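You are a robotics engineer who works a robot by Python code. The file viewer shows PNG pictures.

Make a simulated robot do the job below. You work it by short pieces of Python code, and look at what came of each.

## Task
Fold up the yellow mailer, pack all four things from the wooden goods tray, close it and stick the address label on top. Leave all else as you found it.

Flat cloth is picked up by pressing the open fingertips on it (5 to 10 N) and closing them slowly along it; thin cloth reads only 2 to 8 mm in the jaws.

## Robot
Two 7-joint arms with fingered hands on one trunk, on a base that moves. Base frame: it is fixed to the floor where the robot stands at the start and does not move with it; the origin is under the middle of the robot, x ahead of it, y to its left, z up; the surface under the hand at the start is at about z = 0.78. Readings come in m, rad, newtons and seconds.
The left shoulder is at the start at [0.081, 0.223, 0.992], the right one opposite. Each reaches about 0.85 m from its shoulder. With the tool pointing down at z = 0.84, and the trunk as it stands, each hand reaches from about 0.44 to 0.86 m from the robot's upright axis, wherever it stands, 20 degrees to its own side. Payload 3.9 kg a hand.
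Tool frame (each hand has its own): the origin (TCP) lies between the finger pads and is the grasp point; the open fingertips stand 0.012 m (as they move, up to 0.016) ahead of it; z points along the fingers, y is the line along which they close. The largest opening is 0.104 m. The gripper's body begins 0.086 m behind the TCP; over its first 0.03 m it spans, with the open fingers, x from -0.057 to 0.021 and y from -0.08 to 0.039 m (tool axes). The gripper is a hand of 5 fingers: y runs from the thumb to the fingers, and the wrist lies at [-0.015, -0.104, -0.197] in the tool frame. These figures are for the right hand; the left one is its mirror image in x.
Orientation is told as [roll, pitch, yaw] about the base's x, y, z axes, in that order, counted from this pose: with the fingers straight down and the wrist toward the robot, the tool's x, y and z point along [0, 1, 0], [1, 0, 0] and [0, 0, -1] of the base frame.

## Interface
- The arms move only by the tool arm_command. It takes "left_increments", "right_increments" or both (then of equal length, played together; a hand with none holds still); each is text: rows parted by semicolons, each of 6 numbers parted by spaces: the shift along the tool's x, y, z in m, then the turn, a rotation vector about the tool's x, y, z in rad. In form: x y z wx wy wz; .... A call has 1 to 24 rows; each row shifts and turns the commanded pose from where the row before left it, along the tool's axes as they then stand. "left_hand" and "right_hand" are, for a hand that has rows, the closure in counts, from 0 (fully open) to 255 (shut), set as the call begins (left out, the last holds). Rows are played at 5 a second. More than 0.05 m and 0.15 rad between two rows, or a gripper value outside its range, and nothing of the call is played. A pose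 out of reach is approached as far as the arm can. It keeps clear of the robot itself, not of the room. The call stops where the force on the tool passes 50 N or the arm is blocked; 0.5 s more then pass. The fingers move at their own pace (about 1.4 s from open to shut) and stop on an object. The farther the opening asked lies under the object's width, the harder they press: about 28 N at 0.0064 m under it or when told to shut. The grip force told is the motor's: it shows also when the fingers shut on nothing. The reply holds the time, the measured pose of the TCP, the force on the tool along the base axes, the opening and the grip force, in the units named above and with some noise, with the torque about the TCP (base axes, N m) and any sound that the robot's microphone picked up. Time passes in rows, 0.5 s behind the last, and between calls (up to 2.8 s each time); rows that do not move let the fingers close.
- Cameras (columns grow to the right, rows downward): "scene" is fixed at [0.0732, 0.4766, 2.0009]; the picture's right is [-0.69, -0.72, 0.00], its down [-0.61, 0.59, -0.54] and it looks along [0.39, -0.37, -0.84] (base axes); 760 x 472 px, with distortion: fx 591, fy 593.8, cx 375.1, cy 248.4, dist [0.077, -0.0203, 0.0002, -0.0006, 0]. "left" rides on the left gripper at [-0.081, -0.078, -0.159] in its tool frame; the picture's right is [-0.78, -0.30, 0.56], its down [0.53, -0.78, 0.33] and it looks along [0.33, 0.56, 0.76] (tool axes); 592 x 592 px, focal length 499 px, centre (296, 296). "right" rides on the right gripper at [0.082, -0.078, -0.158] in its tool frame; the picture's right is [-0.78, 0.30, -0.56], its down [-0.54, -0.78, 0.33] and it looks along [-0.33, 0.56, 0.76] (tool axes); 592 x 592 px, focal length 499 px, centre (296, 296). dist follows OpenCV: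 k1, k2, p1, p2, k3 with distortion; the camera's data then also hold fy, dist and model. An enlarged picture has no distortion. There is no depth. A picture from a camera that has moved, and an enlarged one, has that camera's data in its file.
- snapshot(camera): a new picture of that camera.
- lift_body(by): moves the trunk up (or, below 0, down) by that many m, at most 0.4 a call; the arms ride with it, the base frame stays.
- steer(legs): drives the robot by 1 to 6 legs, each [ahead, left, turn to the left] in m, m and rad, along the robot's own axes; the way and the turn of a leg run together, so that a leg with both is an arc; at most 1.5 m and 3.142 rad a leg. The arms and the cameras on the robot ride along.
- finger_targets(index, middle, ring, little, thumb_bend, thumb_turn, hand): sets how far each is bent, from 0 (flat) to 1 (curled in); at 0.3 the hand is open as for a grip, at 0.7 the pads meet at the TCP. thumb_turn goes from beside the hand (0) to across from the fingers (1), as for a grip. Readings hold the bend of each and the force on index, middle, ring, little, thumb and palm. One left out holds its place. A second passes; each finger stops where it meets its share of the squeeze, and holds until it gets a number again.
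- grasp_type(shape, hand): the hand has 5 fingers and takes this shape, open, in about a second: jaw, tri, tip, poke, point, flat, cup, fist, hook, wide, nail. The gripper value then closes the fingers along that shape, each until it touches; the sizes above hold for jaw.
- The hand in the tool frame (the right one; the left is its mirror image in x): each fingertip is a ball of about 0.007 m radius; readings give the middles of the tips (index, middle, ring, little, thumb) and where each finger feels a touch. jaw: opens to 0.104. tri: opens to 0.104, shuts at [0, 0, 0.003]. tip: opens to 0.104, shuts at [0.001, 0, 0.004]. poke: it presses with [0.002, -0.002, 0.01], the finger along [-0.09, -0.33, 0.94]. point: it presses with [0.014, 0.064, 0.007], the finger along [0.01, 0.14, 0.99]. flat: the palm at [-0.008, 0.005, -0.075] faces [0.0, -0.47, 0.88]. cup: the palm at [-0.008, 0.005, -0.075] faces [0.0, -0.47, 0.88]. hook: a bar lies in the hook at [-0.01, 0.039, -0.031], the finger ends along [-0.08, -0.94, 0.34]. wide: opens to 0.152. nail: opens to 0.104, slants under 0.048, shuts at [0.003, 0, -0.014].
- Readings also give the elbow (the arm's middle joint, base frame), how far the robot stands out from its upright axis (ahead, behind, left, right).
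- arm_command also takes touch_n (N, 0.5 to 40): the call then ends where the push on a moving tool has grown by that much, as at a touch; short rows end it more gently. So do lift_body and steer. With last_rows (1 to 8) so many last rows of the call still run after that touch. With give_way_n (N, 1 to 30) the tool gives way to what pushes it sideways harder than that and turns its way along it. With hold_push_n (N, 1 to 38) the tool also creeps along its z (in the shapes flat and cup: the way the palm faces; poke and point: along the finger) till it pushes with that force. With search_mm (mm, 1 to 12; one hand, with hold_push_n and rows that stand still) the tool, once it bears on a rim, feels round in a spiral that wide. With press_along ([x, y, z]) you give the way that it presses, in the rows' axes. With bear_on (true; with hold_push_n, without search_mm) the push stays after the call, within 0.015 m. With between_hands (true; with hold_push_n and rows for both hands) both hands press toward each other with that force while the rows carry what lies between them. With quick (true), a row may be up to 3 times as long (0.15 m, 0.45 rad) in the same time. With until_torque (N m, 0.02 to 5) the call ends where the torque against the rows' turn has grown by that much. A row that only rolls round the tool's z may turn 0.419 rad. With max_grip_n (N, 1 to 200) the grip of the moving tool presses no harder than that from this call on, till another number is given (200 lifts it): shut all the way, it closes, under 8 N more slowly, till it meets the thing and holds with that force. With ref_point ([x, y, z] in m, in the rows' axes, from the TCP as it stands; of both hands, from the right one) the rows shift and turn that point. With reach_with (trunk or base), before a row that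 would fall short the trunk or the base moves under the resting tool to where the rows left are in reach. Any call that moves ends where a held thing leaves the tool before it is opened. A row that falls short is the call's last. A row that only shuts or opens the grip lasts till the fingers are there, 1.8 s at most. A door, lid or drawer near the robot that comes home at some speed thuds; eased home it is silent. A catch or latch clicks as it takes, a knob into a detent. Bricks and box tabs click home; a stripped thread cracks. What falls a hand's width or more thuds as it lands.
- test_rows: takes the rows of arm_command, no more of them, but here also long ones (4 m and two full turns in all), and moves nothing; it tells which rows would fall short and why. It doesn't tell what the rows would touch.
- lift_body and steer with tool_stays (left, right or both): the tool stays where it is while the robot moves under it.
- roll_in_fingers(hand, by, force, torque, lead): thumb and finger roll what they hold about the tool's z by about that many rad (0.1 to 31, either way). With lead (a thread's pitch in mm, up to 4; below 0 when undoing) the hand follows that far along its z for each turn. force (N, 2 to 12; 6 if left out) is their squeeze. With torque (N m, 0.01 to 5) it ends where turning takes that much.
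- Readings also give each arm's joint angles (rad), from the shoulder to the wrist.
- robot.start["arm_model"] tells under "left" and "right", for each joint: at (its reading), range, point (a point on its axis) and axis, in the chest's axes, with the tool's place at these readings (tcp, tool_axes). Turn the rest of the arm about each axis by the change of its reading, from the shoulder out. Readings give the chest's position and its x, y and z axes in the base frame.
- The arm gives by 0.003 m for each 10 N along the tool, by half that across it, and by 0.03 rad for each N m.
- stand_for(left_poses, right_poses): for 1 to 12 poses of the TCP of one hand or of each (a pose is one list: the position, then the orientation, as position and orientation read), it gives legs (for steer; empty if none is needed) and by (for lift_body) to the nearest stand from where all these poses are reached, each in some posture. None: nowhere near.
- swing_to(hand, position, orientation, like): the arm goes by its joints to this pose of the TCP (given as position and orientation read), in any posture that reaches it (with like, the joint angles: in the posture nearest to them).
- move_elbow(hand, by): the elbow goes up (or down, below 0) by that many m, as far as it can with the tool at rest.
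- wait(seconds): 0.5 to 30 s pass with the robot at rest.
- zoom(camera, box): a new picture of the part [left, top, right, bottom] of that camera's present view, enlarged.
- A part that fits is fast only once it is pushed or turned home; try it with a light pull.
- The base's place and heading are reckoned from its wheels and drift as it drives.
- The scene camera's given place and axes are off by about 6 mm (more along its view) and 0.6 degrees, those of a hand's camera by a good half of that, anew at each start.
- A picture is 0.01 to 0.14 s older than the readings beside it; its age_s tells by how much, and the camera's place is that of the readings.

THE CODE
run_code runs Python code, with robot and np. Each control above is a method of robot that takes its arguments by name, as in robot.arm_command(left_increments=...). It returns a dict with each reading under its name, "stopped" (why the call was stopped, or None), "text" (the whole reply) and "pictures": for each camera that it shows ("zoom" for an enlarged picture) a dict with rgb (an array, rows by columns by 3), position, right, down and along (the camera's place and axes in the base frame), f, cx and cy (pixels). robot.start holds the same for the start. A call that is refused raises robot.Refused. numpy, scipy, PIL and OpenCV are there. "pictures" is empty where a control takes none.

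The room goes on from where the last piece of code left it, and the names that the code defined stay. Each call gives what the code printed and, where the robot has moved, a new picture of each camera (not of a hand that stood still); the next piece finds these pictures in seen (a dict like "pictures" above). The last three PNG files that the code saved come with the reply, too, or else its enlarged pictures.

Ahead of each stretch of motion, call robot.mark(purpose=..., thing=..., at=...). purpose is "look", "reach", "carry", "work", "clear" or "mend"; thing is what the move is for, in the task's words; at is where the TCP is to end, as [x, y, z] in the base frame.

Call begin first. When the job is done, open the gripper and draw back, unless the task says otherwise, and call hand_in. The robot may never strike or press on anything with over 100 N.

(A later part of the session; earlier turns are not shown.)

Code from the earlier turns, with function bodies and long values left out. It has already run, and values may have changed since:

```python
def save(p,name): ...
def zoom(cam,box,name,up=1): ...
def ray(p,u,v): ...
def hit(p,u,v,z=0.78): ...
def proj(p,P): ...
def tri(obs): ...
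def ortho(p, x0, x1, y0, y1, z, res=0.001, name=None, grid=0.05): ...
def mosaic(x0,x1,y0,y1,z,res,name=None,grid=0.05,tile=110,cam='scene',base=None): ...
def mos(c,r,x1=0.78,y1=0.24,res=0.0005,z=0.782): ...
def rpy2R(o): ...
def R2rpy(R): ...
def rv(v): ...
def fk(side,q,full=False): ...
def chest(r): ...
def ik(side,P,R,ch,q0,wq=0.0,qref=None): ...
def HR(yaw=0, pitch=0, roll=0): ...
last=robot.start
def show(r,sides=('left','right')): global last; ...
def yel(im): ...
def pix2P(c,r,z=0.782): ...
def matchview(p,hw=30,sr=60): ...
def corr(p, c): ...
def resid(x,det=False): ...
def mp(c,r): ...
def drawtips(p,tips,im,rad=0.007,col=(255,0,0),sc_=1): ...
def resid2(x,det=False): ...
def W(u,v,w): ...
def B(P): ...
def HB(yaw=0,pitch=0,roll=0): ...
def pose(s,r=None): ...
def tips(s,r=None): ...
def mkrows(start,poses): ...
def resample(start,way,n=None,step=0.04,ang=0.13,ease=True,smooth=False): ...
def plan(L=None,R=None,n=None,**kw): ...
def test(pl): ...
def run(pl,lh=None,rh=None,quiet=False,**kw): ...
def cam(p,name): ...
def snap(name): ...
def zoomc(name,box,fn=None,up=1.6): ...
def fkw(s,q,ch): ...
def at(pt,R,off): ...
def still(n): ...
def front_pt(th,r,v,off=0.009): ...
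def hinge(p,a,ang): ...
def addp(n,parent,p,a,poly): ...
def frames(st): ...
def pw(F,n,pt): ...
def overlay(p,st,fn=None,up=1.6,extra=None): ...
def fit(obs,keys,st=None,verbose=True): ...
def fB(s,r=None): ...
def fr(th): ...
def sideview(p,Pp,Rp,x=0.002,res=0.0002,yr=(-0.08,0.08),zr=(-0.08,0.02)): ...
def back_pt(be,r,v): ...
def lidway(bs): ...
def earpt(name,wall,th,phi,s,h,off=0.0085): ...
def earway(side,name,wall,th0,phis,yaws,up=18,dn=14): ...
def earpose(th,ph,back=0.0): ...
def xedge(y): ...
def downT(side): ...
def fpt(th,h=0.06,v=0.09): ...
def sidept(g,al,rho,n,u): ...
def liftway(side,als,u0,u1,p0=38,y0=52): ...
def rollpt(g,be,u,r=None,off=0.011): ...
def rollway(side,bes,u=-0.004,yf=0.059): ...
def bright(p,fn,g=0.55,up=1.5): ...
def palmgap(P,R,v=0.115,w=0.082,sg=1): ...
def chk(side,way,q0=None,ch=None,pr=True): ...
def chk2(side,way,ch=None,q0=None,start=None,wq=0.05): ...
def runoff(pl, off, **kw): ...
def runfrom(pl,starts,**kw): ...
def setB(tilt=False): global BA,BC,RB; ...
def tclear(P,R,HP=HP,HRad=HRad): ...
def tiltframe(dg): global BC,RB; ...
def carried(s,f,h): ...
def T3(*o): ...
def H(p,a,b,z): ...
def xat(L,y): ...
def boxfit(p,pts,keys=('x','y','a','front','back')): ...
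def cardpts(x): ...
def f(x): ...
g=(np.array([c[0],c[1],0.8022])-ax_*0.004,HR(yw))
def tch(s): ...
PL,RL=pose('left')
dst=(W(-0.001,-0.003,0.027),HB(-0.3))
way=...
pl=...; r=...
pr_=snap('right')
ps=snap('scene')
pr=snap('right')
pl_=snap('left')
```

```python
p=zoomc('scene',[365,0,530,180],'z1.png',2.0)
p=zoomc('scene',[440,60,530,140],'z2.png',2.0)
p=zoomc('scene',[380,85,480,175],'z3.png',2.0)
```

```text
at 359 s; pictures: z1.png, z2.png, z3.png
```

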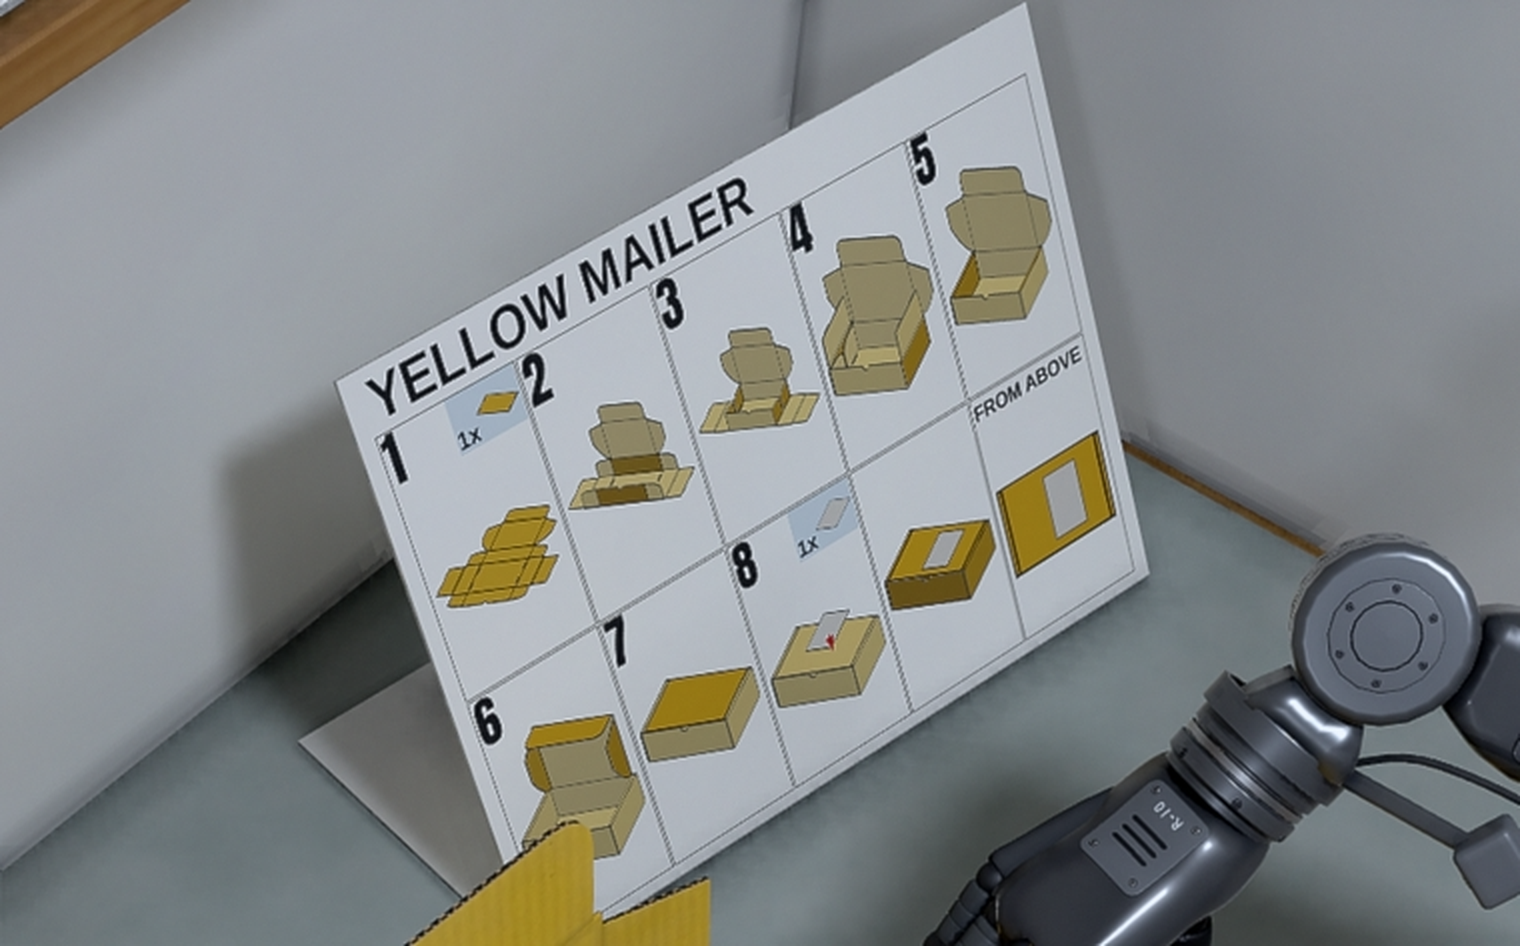

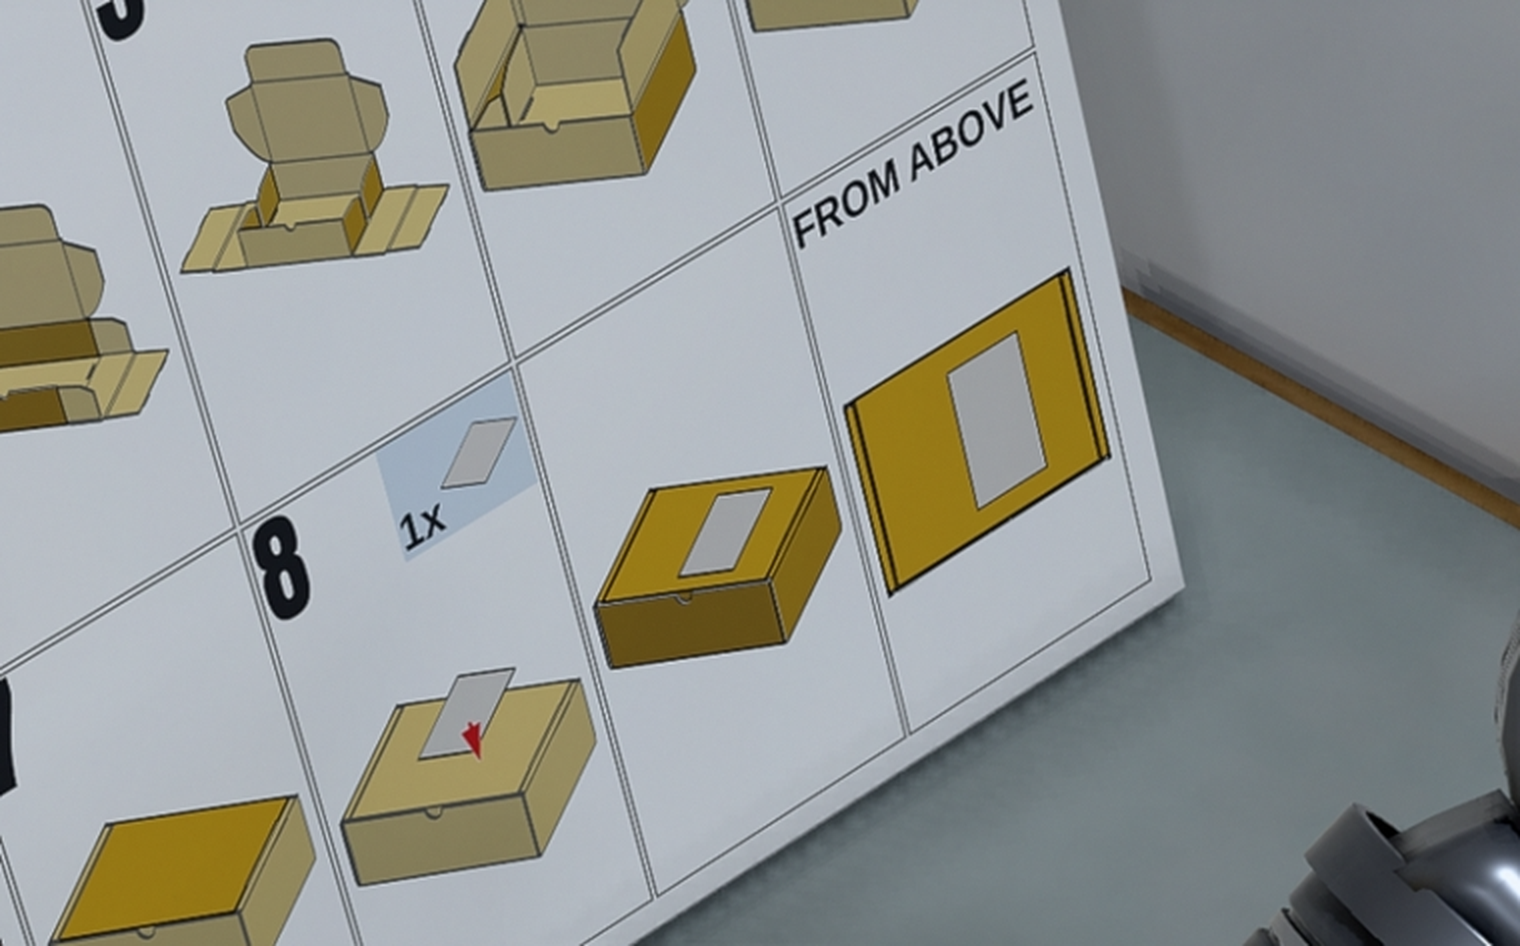

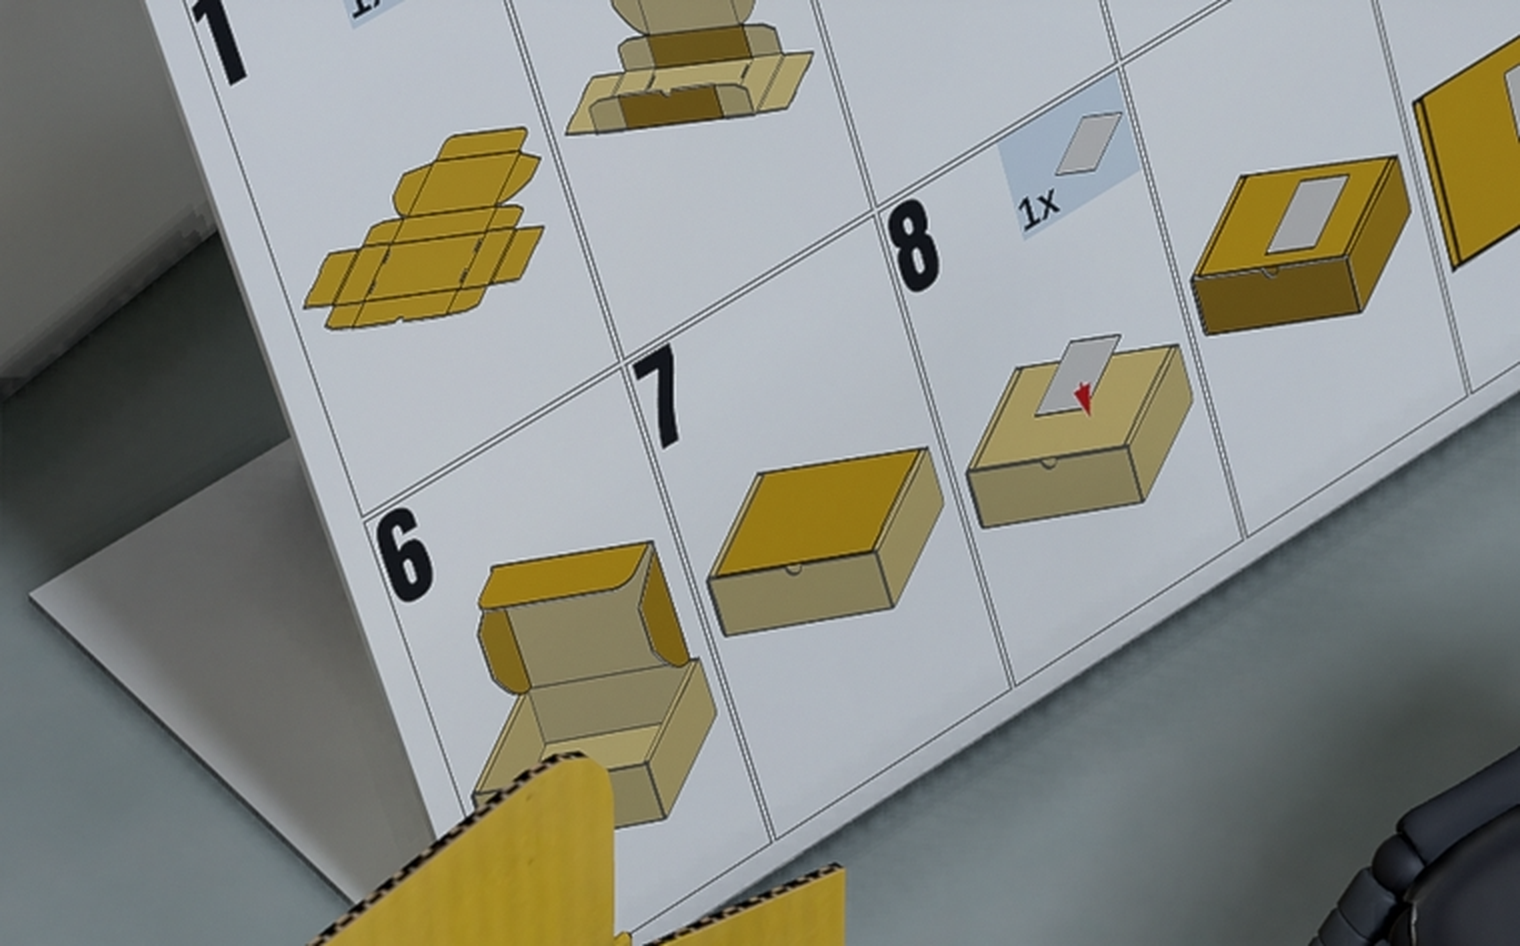

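```python
P0,R0_=pose('left')
robot.mark(purpose='clear',thing='sketch pad',at=[float(x) for x in P0+[0,0,0.085]])
way=[(P0,R0_),(P0,R0_),(P0+[0,0,0.004],R0_),(P0+[0,0,0.014],R0_),(P0+[0,0,0.034],R0_),(P0+[0,0,0.06],R0_),(P0+[0,0,0.085],R0_)]
r=run({'left':way},lh=66)
print(tch('left'), last['left_fingertips'])
```

```text
>> left joints allow a turn about the tool's z of : [1.92, -1.047]
left t=362.6 P [ 0.5017 -0.0477  0.8924] rpy [-0.3  0.   0.6] F [-0.1, 0.5, -0.4] w 0.1125 ff [0.1, 0.0, 0.0, 0.1, 0.0, 0.0]
   left B [-0.0013 -0.0049  0.1134] err mm [-1.  -1.7 -0.6] deg 0.1 q [ 1.47 -0.02 -1.12  1.36  0.6  -1.67  1.09] elbow [0.2771, 0.2329, 0.9854]
None [[-0.0057, 0.0624, -0.0001], [0.0111, 0.0633, 0.0006], [0.0281, 0.0636, -0.002], [0.0429, 0.0608, -0.0216], [0.0, -0.0638, -0.0002]]
at 363 s; pictures: scene, left
```

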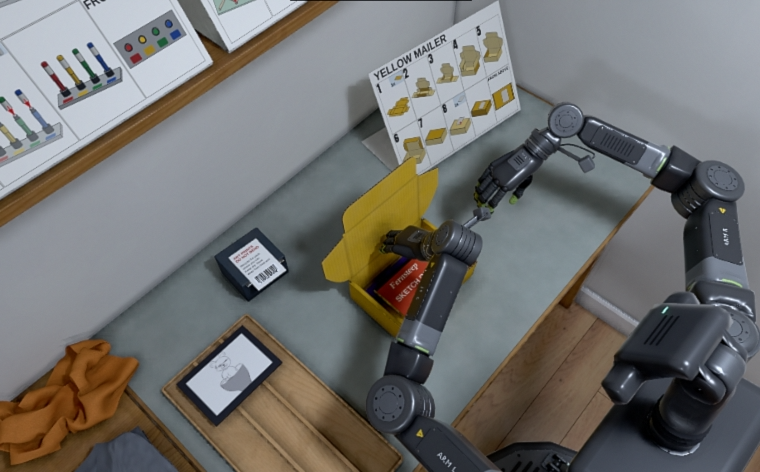

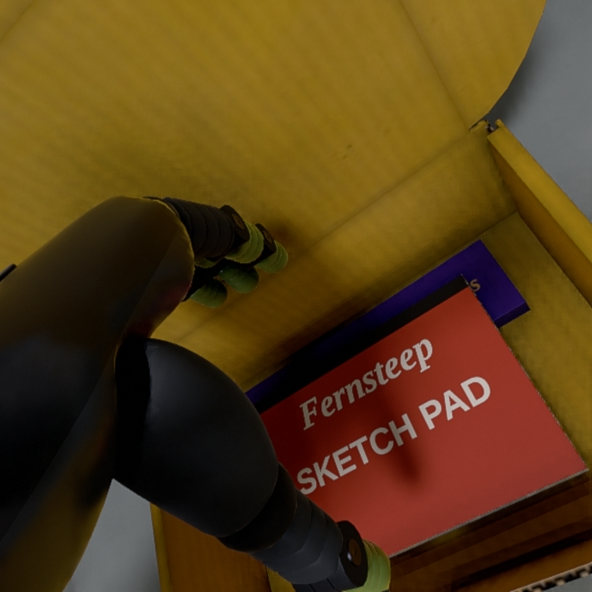

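```python
Rf=HR(3.3,0,0)
way=[(W(-0.025,0.06,0.125),HR(1,0,0)),(W(-0.02,0.22,0.125),HR(2,0,0)),(np.array([0.58,0.33,0.88]),HR(3,0,0)),(np.array([0.624,0.378,0.835]),Rf)]
pl=plan(L=way,smooth=True,step=0.04)
print(len(pl['left'])); test(pl)
print(np.array([B(p[0]) for p in pl['left']]).round(3))
print(chk2('left',way+[(np.array([0.624,0.378,0.792]),Rf)]).round(2))
```

```text
14
every row is in reach
left fingertips at the last pose, as now bent (base frame): [[0.688, 0.375, 0.837], [0.688, 0.392, 0.836], [0.688, 0.409, 0.839], [0.684, 0.424, 0.859], [0.562, 0.375, 0.837]]
[[-0.01   0.011  0.117]
 [-0.023  0.042  0.124]
 [-0.025  0.08   0.125]
 [-0.024  0.119  0.125]
 [-0.023  0.16   0.125]
 [-0.021  0.199  0.125]
 [-0.018  0.235  0.125]
 [-0.003  0.27   0.122]
 [ 0.021  0.304  0.118]
 [ 0.049  0.335  0.112]
 [ 0.076  0.364  0.103]
 [ 0.098  0.39   0.09 ]
 [ 0.117  0.409  0.068]
 [ 0.127  0.419  0.056]]
[[ 0.    0.47  5.    0.46  0.28  0.32  1.06  1.72  0.26 -1.44  1.62  0.95 -1.54  1.32]
 [ 0.    0.55  5.    0.42  0.22  0.44  1.05  1.65  0.69 -1.35  1.82  0.98 -1.46  1.11]
 [ 0.    0.76  5.    0.52  0.2   0.46  1.01  1.48  0.74 -1.11  1.32  1.   -1.25  0.54]
 [ 0.    0.89  5.    0.58  0.22  0.43  0.99  1.41  0.62 -0.98  0.96  0.96 -1.12  0.28]
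 [ 0.    0.9   3.    0.58  0.22  0.42  0.96  1.32  0.59 -0.92  0.93  0.91 -1.06  0.26]]
at 363 s; pictures: scene
```

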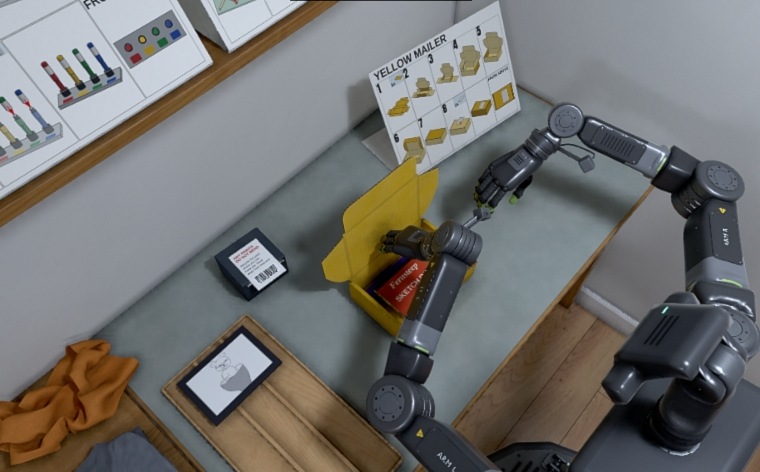

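```python
way=[(W(-0.03,0.04,0.125),HR(1,0,0)),(W(-0.025,0.22,0.125),HR(2,0,0)),(np.array([0.58,0.33,0.88]),HR(3,0,0)),(np.array([0.624,0.378,0.832]),Rf)]
pl=plan(L=way,smooth=True,step=0.04)
robot.mark(purpose='reach',thing='framed print',at=[0.624,0.378,0.793])
r=run(pl,lh=14)
print(tips('left').round(4), last['left_fingertips'])
pl_=snap('left'); bright(pl_,'l.png',0.7,1.8)
ps=zoomc('scene',[150,300,310,440],'s.png',1.6)
```

```text
>> left joints allow a turn about the tool's z of : [0.698, -1.222]
left t=366.3 P [0.6262 0.3788 0.8344] rpy [0.5 0.1 3. ] F [0.0, 0.7, 0.8] w 0.1432 ff [0.0, 0.0, 0.0, 0.1, 0.0, 0.1]
   left B [0.1291 0.4199 0.0554] err mm [2.2 0.8 2.4] deg 0.6 q [ 1.42  0.62 -0.99  0.97  0.96 -1.12  0.28] elbow [0.2234, 0.4292, 0.9906]
[[0.7046 0.3764 0.8444]
 [0.7047 0.3939 0.8433]
 [0.7034 0.411  0.8474]
 [0.6983 0.4273 0.8682]
 [0.5455 0.3746 0.846 ]] [[-0.0065, 0.0782, -0.0101], [0.011, 0.0792, -0.0089], [0.0282, 0.0788, -0.0128], [0.0449, 0.0745, -0.0335], [0.0002, -0.0808, -0.0115]]
at 366 s; pictures: scene, left, l.png, s.png
```

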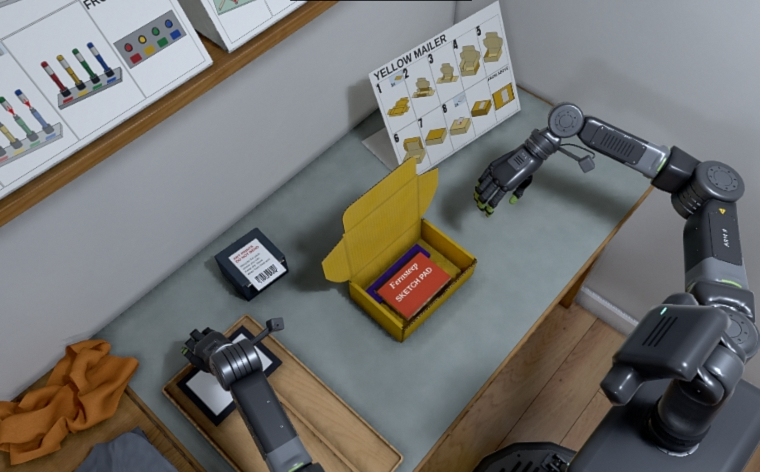

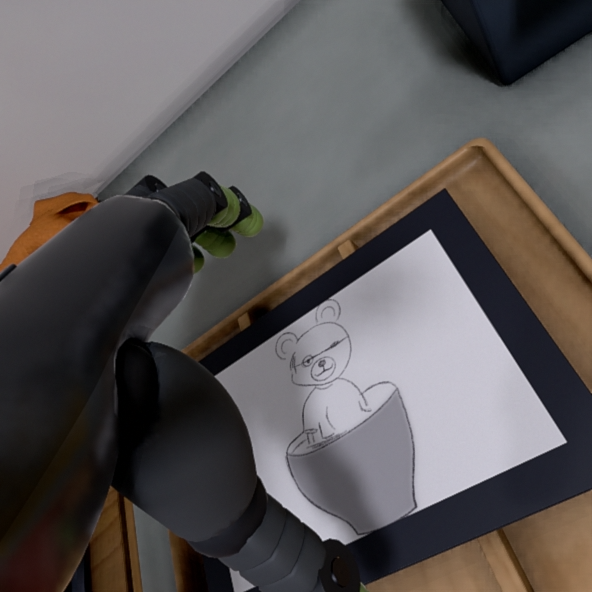

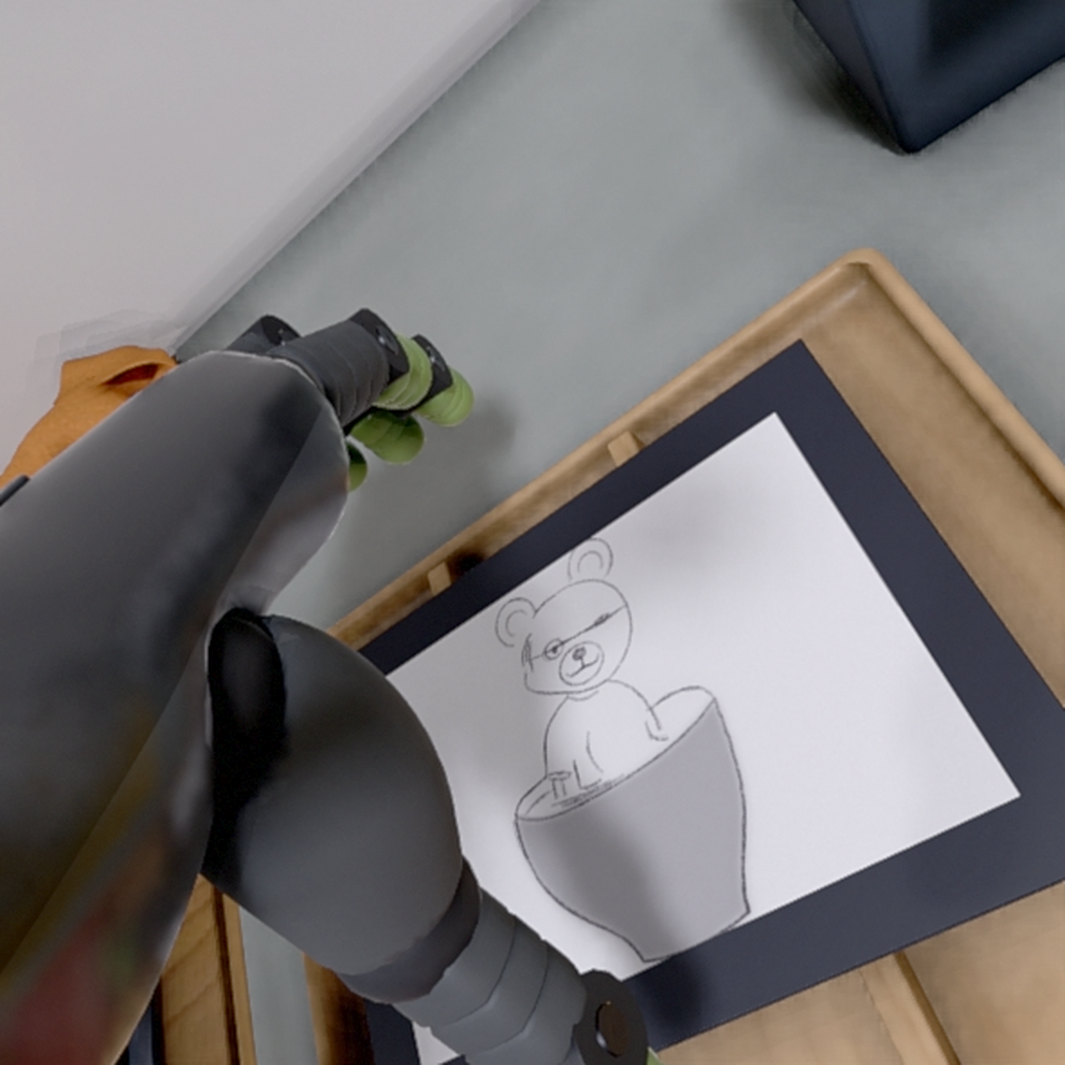

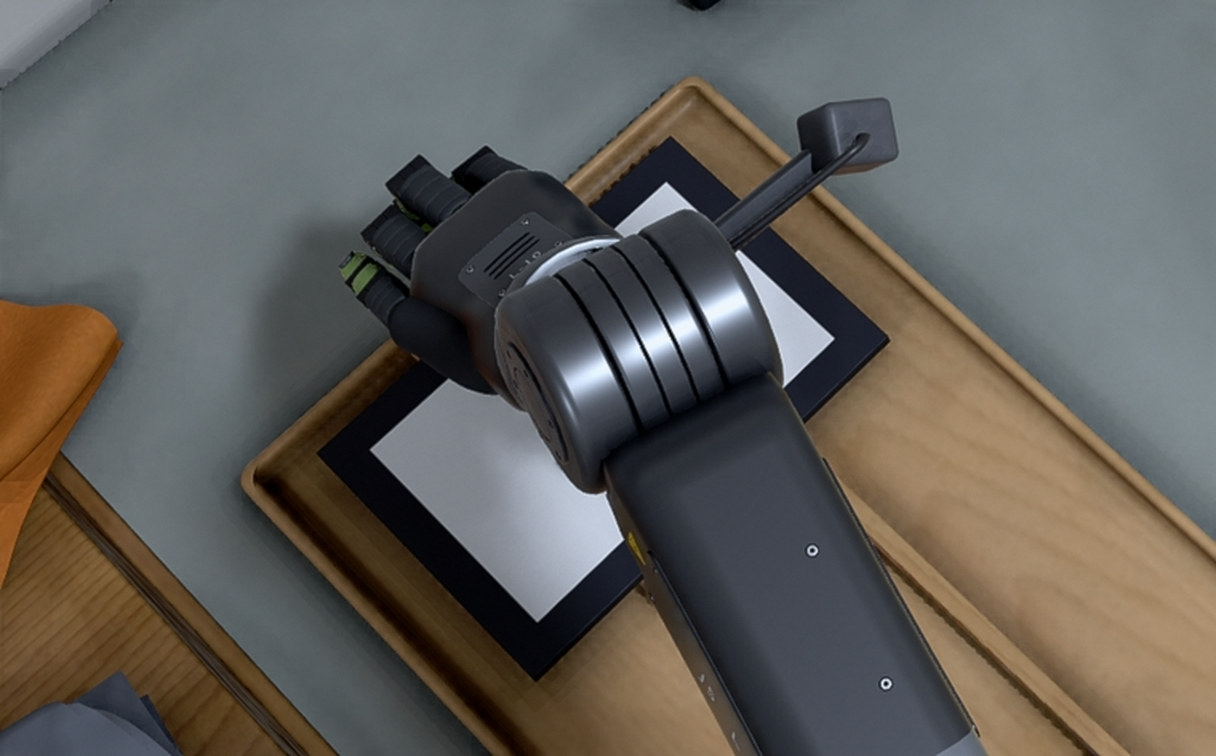

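```python
for nm,(a,b,z) in {'far-right':(801,339,0.800),'far edge L':(358,650,0.800),'far mid':(600,481,0.800),'near edge R':(1064,880,0.8),'near edge L':(660,1050,0.8),'near bottom':(1064,882,0.794),'rimtop':(600,440,0.795),'rim in':(607,447,0.795),'ribR':(622,440,0.794),'ribL':(438,570,0.794),'white FR':(775,412,0.80),'white NR':(1020,796,0.80)}.items():
    print(nm,H(pl_,a,b,z).round(4))
print(proj(pl_,tips('left'))*1.8)
print(tri([(pl_,775/1.8,412/1.8),(ps,667/1.6,183/1.6)]))
print(tri([(pl_,1020/1.8,796/1.8),(ps,834/1.6,338/1.6)]))
print(tri([(pl_,801/1.8,339/1.8),(ps,671/1.6,137/1.6)]))
p=zoomc('left',[300,140,500,300],'z1.png',1.6)
p=zoomc('left',[380,420,592,592],'z2.png',1.6)
```

```text
far-right [0.697  0.3002 0.8   ]
far edge L [0.6881 0.4579 0.8   ]
far mid [0.6932 0.3636 0.8   ]
near edge R [0.5659 0.3089 0.8   ]
near edge L [0.5609 0.3958 0.8   ]
near bottom [0.566  0.3095 0.794 ]
rimtop [0.7091 0.361  0.795 ]
rim in [0.7056 0.3598 0.795 ]
ribR [0.7055 0.3552 0.794 ]
ribL [0.7019 0.4261 0.794 ]
white FR [0.6824 0.3142 0.8   ]
white NR [0.5811 0.3084 0.8   ]
[[ 454.712   405.9593]
 [ 405.9309  444.7115]
 [ 348.2069  477.0903]
 [ 243.5578  495.7088]
 [ 672.1608 1156.4319]]
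(array([0.676 , 0.313 , 0.8099]), [0.00014804369875238377, 0.00014804369875229408])
(array([0.5798, 0.3072, 0.8059]), [0.0008367254082970096, 0.0008367254082970951])
(array([0.6916, 0.2995, 0.808 ]), [0.0005892951988009967, 0.0005892951988008714])
at 366 s; pictures: z1.png, z2.png
```

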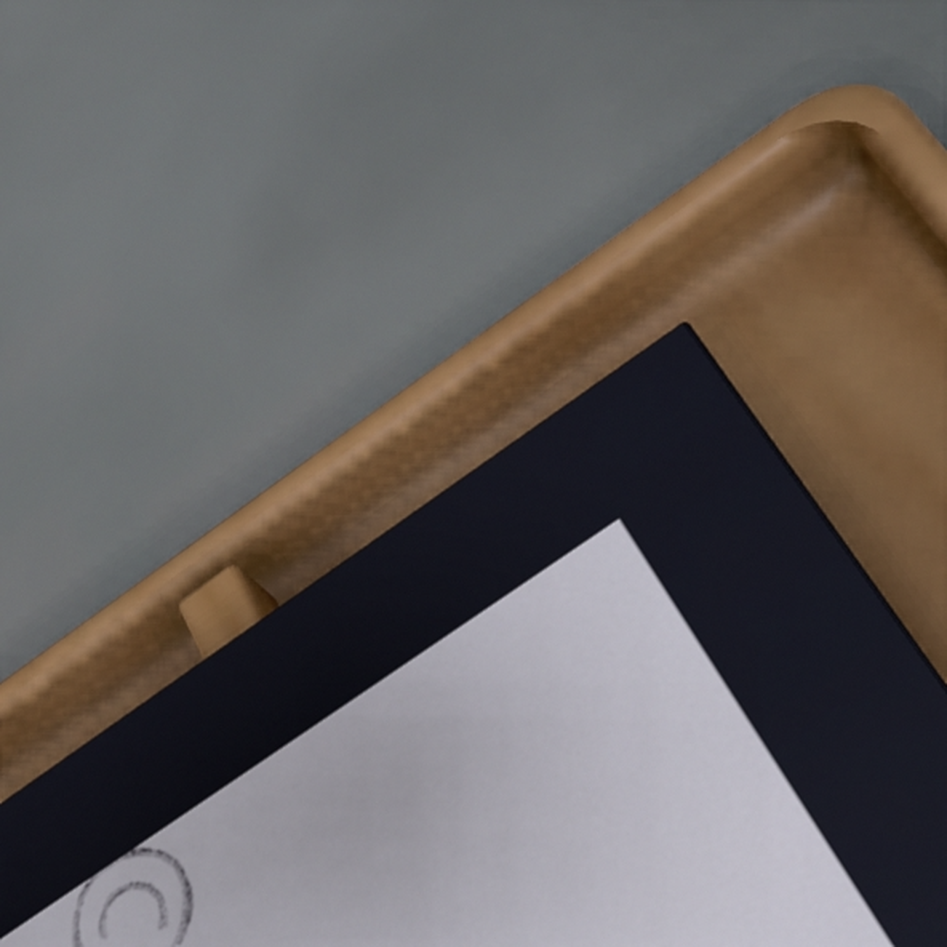

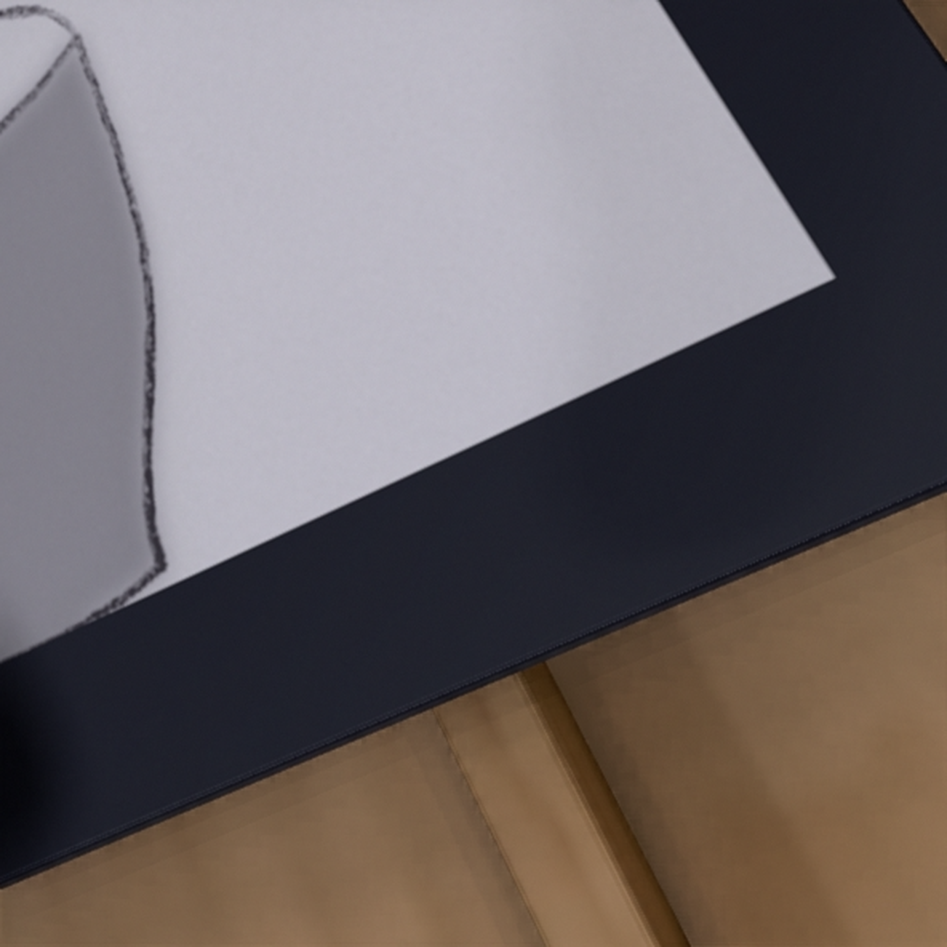

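```python
pl_a=pl_
Pg=np.array([0.6248,0.379,0.7915])
P0,R0_=pose('left')
way=[(P0+(Pg-P0)*t,Rf) for t in (0.2,0.45,0.65,0.8,0.88,0.94,1.0)]
r=run({'left':way},touch_n=2.5)
print(tips('left').round(4), tch('left'))
pl_=snap('left'); bright(pl_,'l.png',0.7,1.8)
```

```text
>> left joints allow a turn about the tool's z of : [0.698, -1.222]
left t=369.5 P [0.6246 0.3771 0.7917] rpy [-0.1 -0.4  3.4] F [0.1, 0.6, 2.4] w 0.1438 ff [0.1, 1.9, 0.1, 0.0, 0.0, 0.1]
   left B [0.1275 0.4182 0.0127] err mm [-0.2 -1.9  0.2] deg 0.4 q [ 1.34  0.61 -0.99  0.96  0.94 -1.03  0.3 ] elbow [0.2144, 0.4275, 0.9698]
[[0.703  0.3753 0.8024]
 [0.7033 0.3931 0.8017]
 [0.7015 0.41   0.805 ]
 [0.696  0.4264 0.8257]
 [0.5439 0.3725 0.8026]] [None, [0.01, 0.0836, -0.0028], None, None, None]
at 370 s; pictures: scene, left, l.png
```

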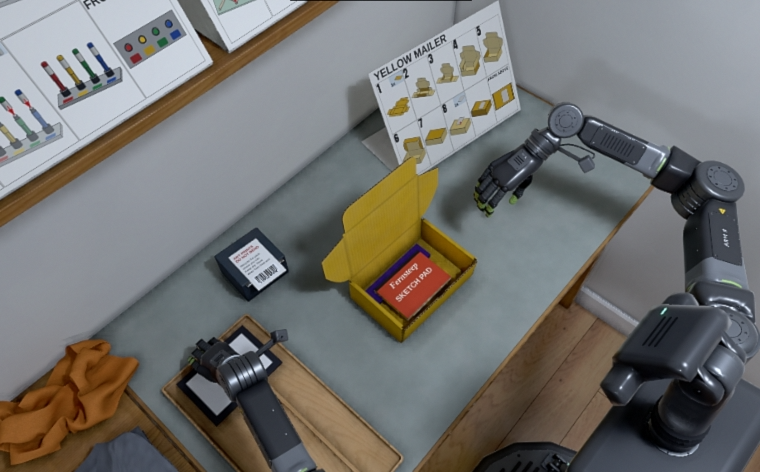

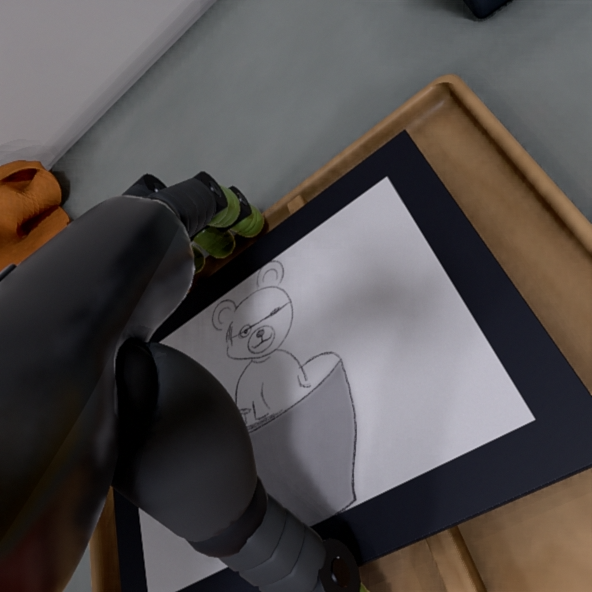

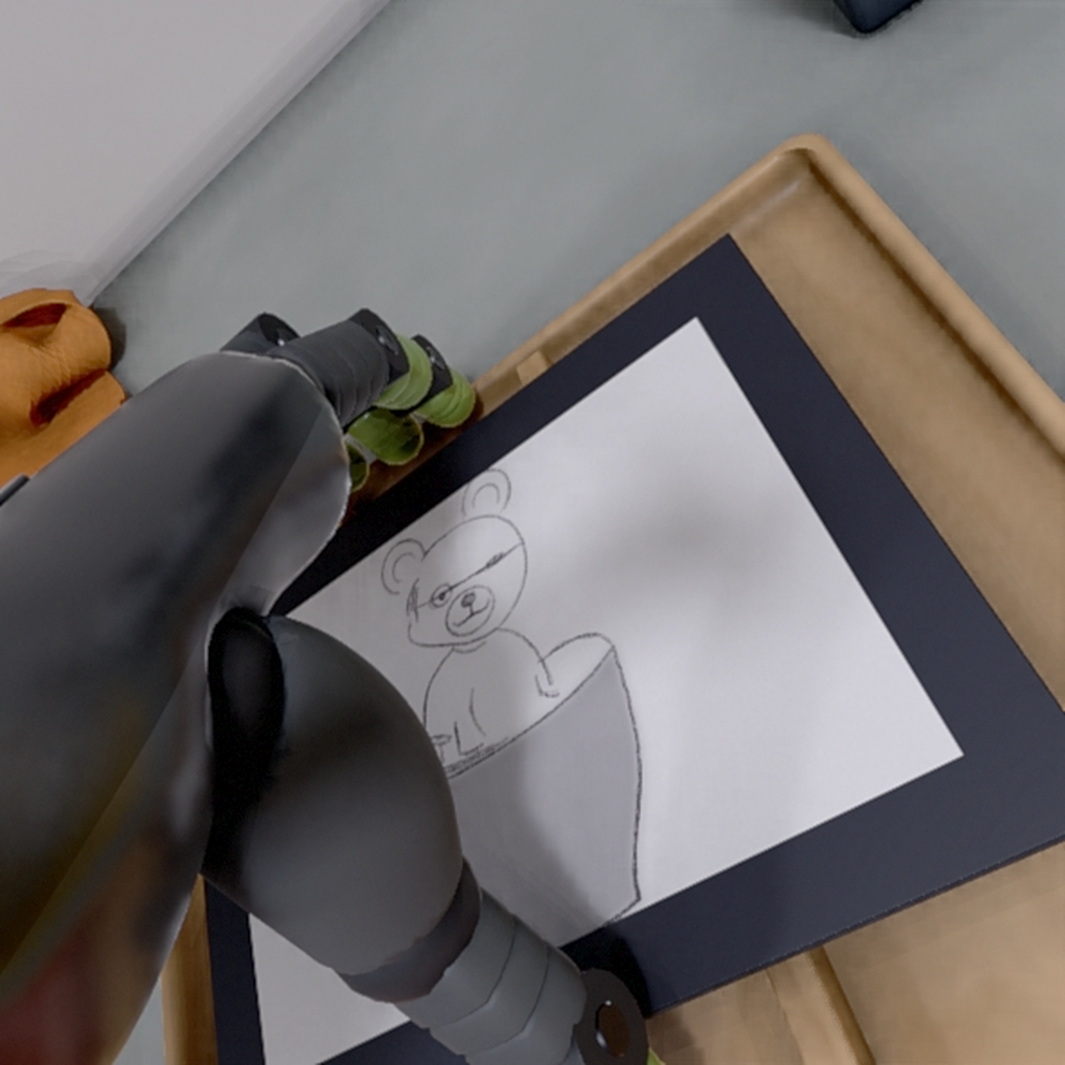

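```python
print(tri([(pl_a,775/1.8,412/1.8),(pl_,696/1.8,317/1.8)]))
print(tri([(pl_a,801/1.8,339/1.8),(pl_,728/1.8,234/1.8)]))
print(tri([(pl_a,1020/1.8,796/1.8),(pl_,963/1.8,755/1.8)]))
for z in (0.798,0.800,0.803,0.806):
    print(z,H(pl_,728,234,z).round(4),H(pl_,450,440,z).round(4),H(pl_,1064,838,z).round(4),H(pl_,660,1010,z).round(4))
P,R=pose('left'); print(P+R@np.array([0.01, 0.0836, -0.0028]))
```

```text
(array([0.6845, 0.3141, 0.7969]), [0.0003787610283113416, 0.00037876102831125143])
(array([0.699 , 0.3   , 0.7973]), [0.0003179727578037516, 0.0003179727578038555])
(array([0.582 , 0.3083, 0.7948]), [0.00046158760000058487, 0.00046158760000051776])
0.798 [0.6983 0.2997 0.798 ] [0.6946 0.3798 0.798 ] [0.5665 0.3009 0.798 ] [0.5626 0.3685 0.798 ]
0.8 [0.6964 0.2996 0.8   ] [0.6927 0.3787 0.8   ] [0.5663 0.3008 0.8   ] [0.5624 0.3675 0.8   ]
0.803 [0.6934 0.2994 0.803 ] [0.6898 0.3769 0.803 ] [0.566  0.3007 0.803 ] [0.5622 0.366  0.803 ]
0.806 [0.6905 0.2993 0.806 ] [0.6869 0.3752 0.806 ] [0.5657 0.3005 0.806 ] [0.562  0.3644 0.806 ]
[0.7074 0.3921 0.7951]
at 370 s; pictures: none, as the robot has not moved
```

```python
Rg=HR(3.3,0.6,0)
P0,R0_=pose('left')
way=[(np.array([0.6225,0.3775,0.7912]),Rg),(np.array([0.6205,0.3775,0.7897]),Rg)]
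r=run({'left':way},lh=26,max_grip_n=14)
print(tips('left').round(4), tch('left'))
if not r['stopped'] and abs(last['left_contact_force'][2])<6:
    r=show(robot.arm_command(left_increments=still(2),left_hand=255,max_grip_n=14),sides=['left'])
    print(tips('left').round(4), tch('left'), last['left_gripper_force'])
pl_=snap('left'); bright(pl_,'l.png',0.7,1.8)
```

```text
>> left joints allow a turn about the tool's z of : [0.698, -1.222]
left t=370.4 P [0.6192 0.3776 0.7891] rpy [-0.1 -0.4  3.4] F [2.1, 0.3, 2.4] w 0.139 ff [5.1, 1.3, 1.7, 0.0, 5.5, 0.0]
   left B [0.1221 0.4188 0.0101] err mm [-1.3  0.1 -0.6] deg 0.2 q [ 1.34  0.64 -1.02  0.99  0.96 -1.03  0.32] elbow [0.2115, 0.434, 0.9702]
[[0.6942 0.3759 0.797 ]
 [0.6939 0.3936 0.7972]
 [0.6917 0.4106 0.799 ]
 [0.6857 0.4258 0.8181]
 [0.5488 0.3737 0.7928]] [[-0.0061, 0.069, -0.0106], [0.0106, 0.0694, -0.0074], [0.0286, 0.069, -0.0106], None, [0.0011, -0.061, -0.011]]
  >> left joints allow a turn about the tool's z of : [0.698, -1.222]
left t=371.0 P [0.6196 0.3776 0.7893] rpy [-0.1 -0.7  3.3] F [2.1, 1.3, 3.9] w 0.1355 ff [6.9, 2.2, 1.7, 0.0, 8.3, 0.0]
[[0.6938 0.3759 0.7976]
 [0.6928 0.3933 0.7973]
 [0.6911 0.41   0.7994]
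 [0.6836 0.4247 0.8168]
 [0.5496 0.3723 0.794 ]] [[-0.0065, 0.0694, -0.0102], [0.0118, 0.069, -0.007], [0.0275, 0.0693, -0.0088], None, [0.002, -0.0608, -0.0115]] 14.2
at 371 s; pictures: scene, left, l.png
```

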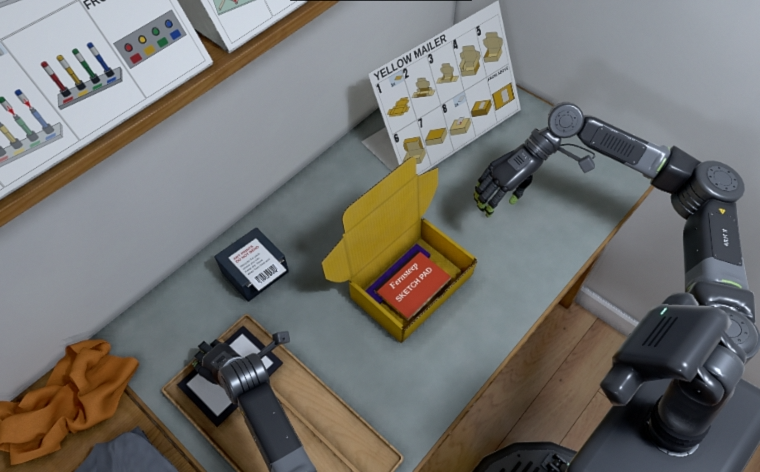

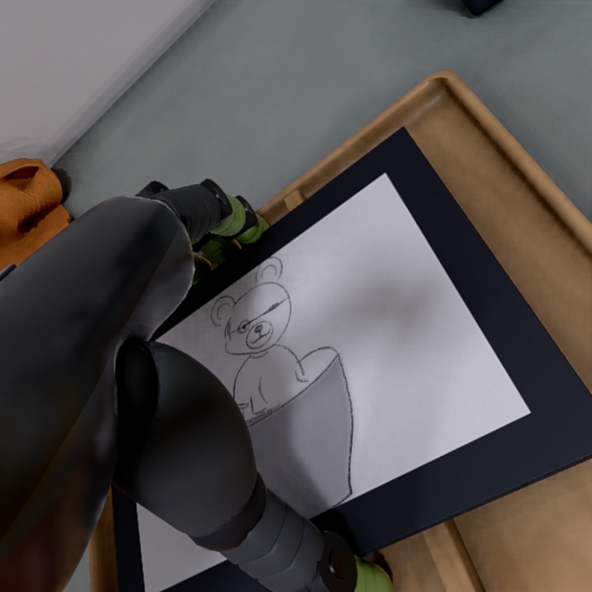

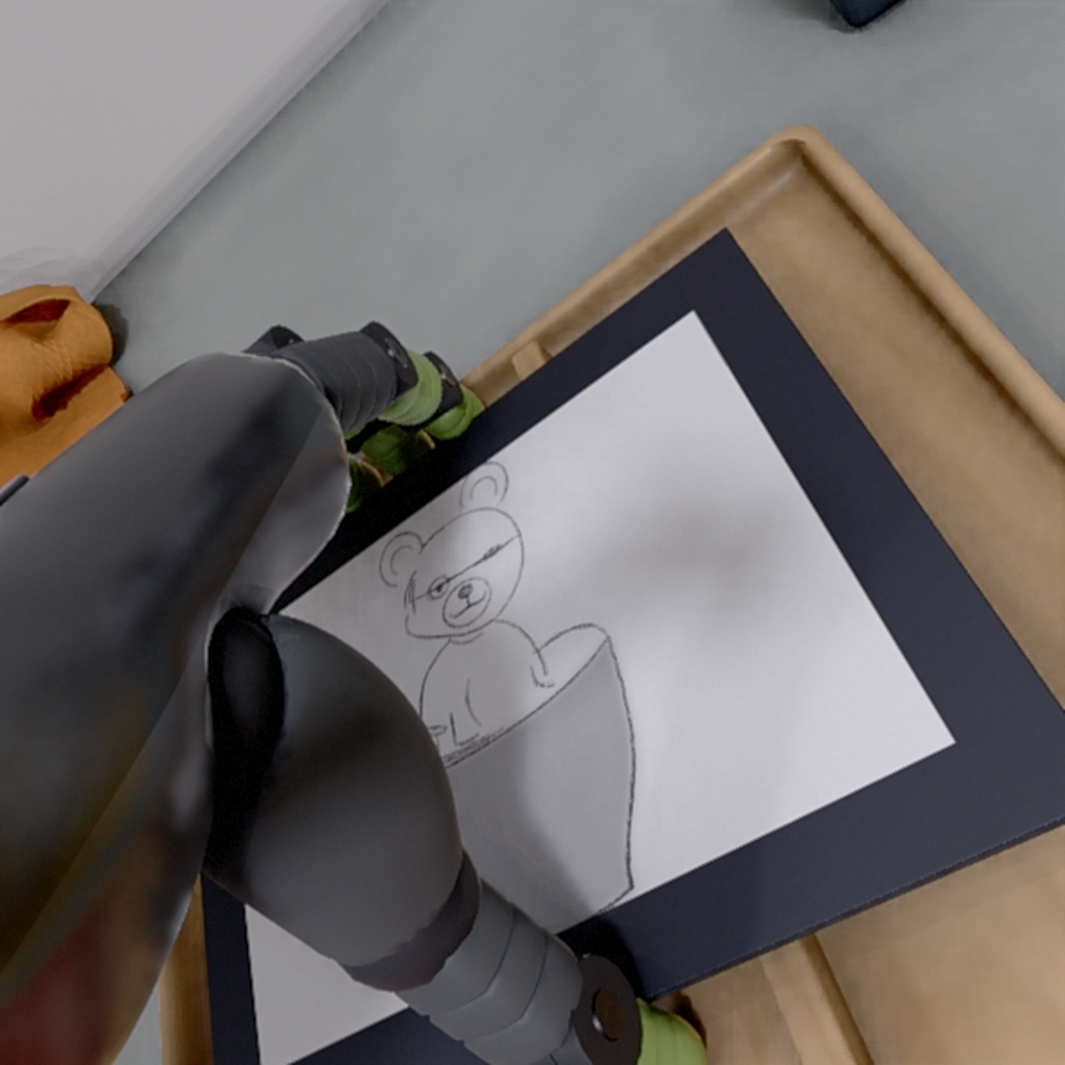

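```python
P0,R0_=pose('left')
robot.mark(purpose='carry',thing='framed print',at=[float(x) for x in W(-0.004,-0.008,0.024)])
way=[(P0+[0,0,dz],R0_) for dz in (0.004,0.012)]+[(P0+[-0.004,0,0.026],R0_),(P0+[-0.012,-0.003,0.042],R0_)]
r=run({'left':way})
print(last['left_fingertips'], tch('left'), last['left_gripper_force'])
pl_=snap('left'); bright(pl_,'l.png',0.7,1.8)
```

```text
>> left joints allow a turn about the tool's z of : [0.873, -1.396]
left t=372.3 P [0.6064 0.3757 0.8306] rpy [-0.1 -0.1  3.3] F [0.3, 0.0, -1.2] w 0.1318 ff [7.6, 2.4, 2.0, 0.0, 11.7, 0.0]
   left B [0.1093 0.417  0.0516] err mm [-1.2  1.1 -0.7] deg 0.6 q [ 1.38  0.69 -1.    1.11  0.96 -1.13  0.36] elbow [0.2045, 0.4465, 0.9839]
[[-0.0058, 0.0719, -0.0058], [0.0113, 0.0722, -0.0064], [0.0281, 0.0725, -0.0078], [0.0433, 0.0659, -0.0251], [0.0004, -0.0702, -0.0053]] [[-0.0064, 0.0665, -0.0081], [0.0106, 0.0673, -0.0063], [0.0283, 0.0684, -0.0089], None, [0.0007, -0.0617, -0.0125]] 13.4
at 372 s; pictures: scene, left, l.png
```

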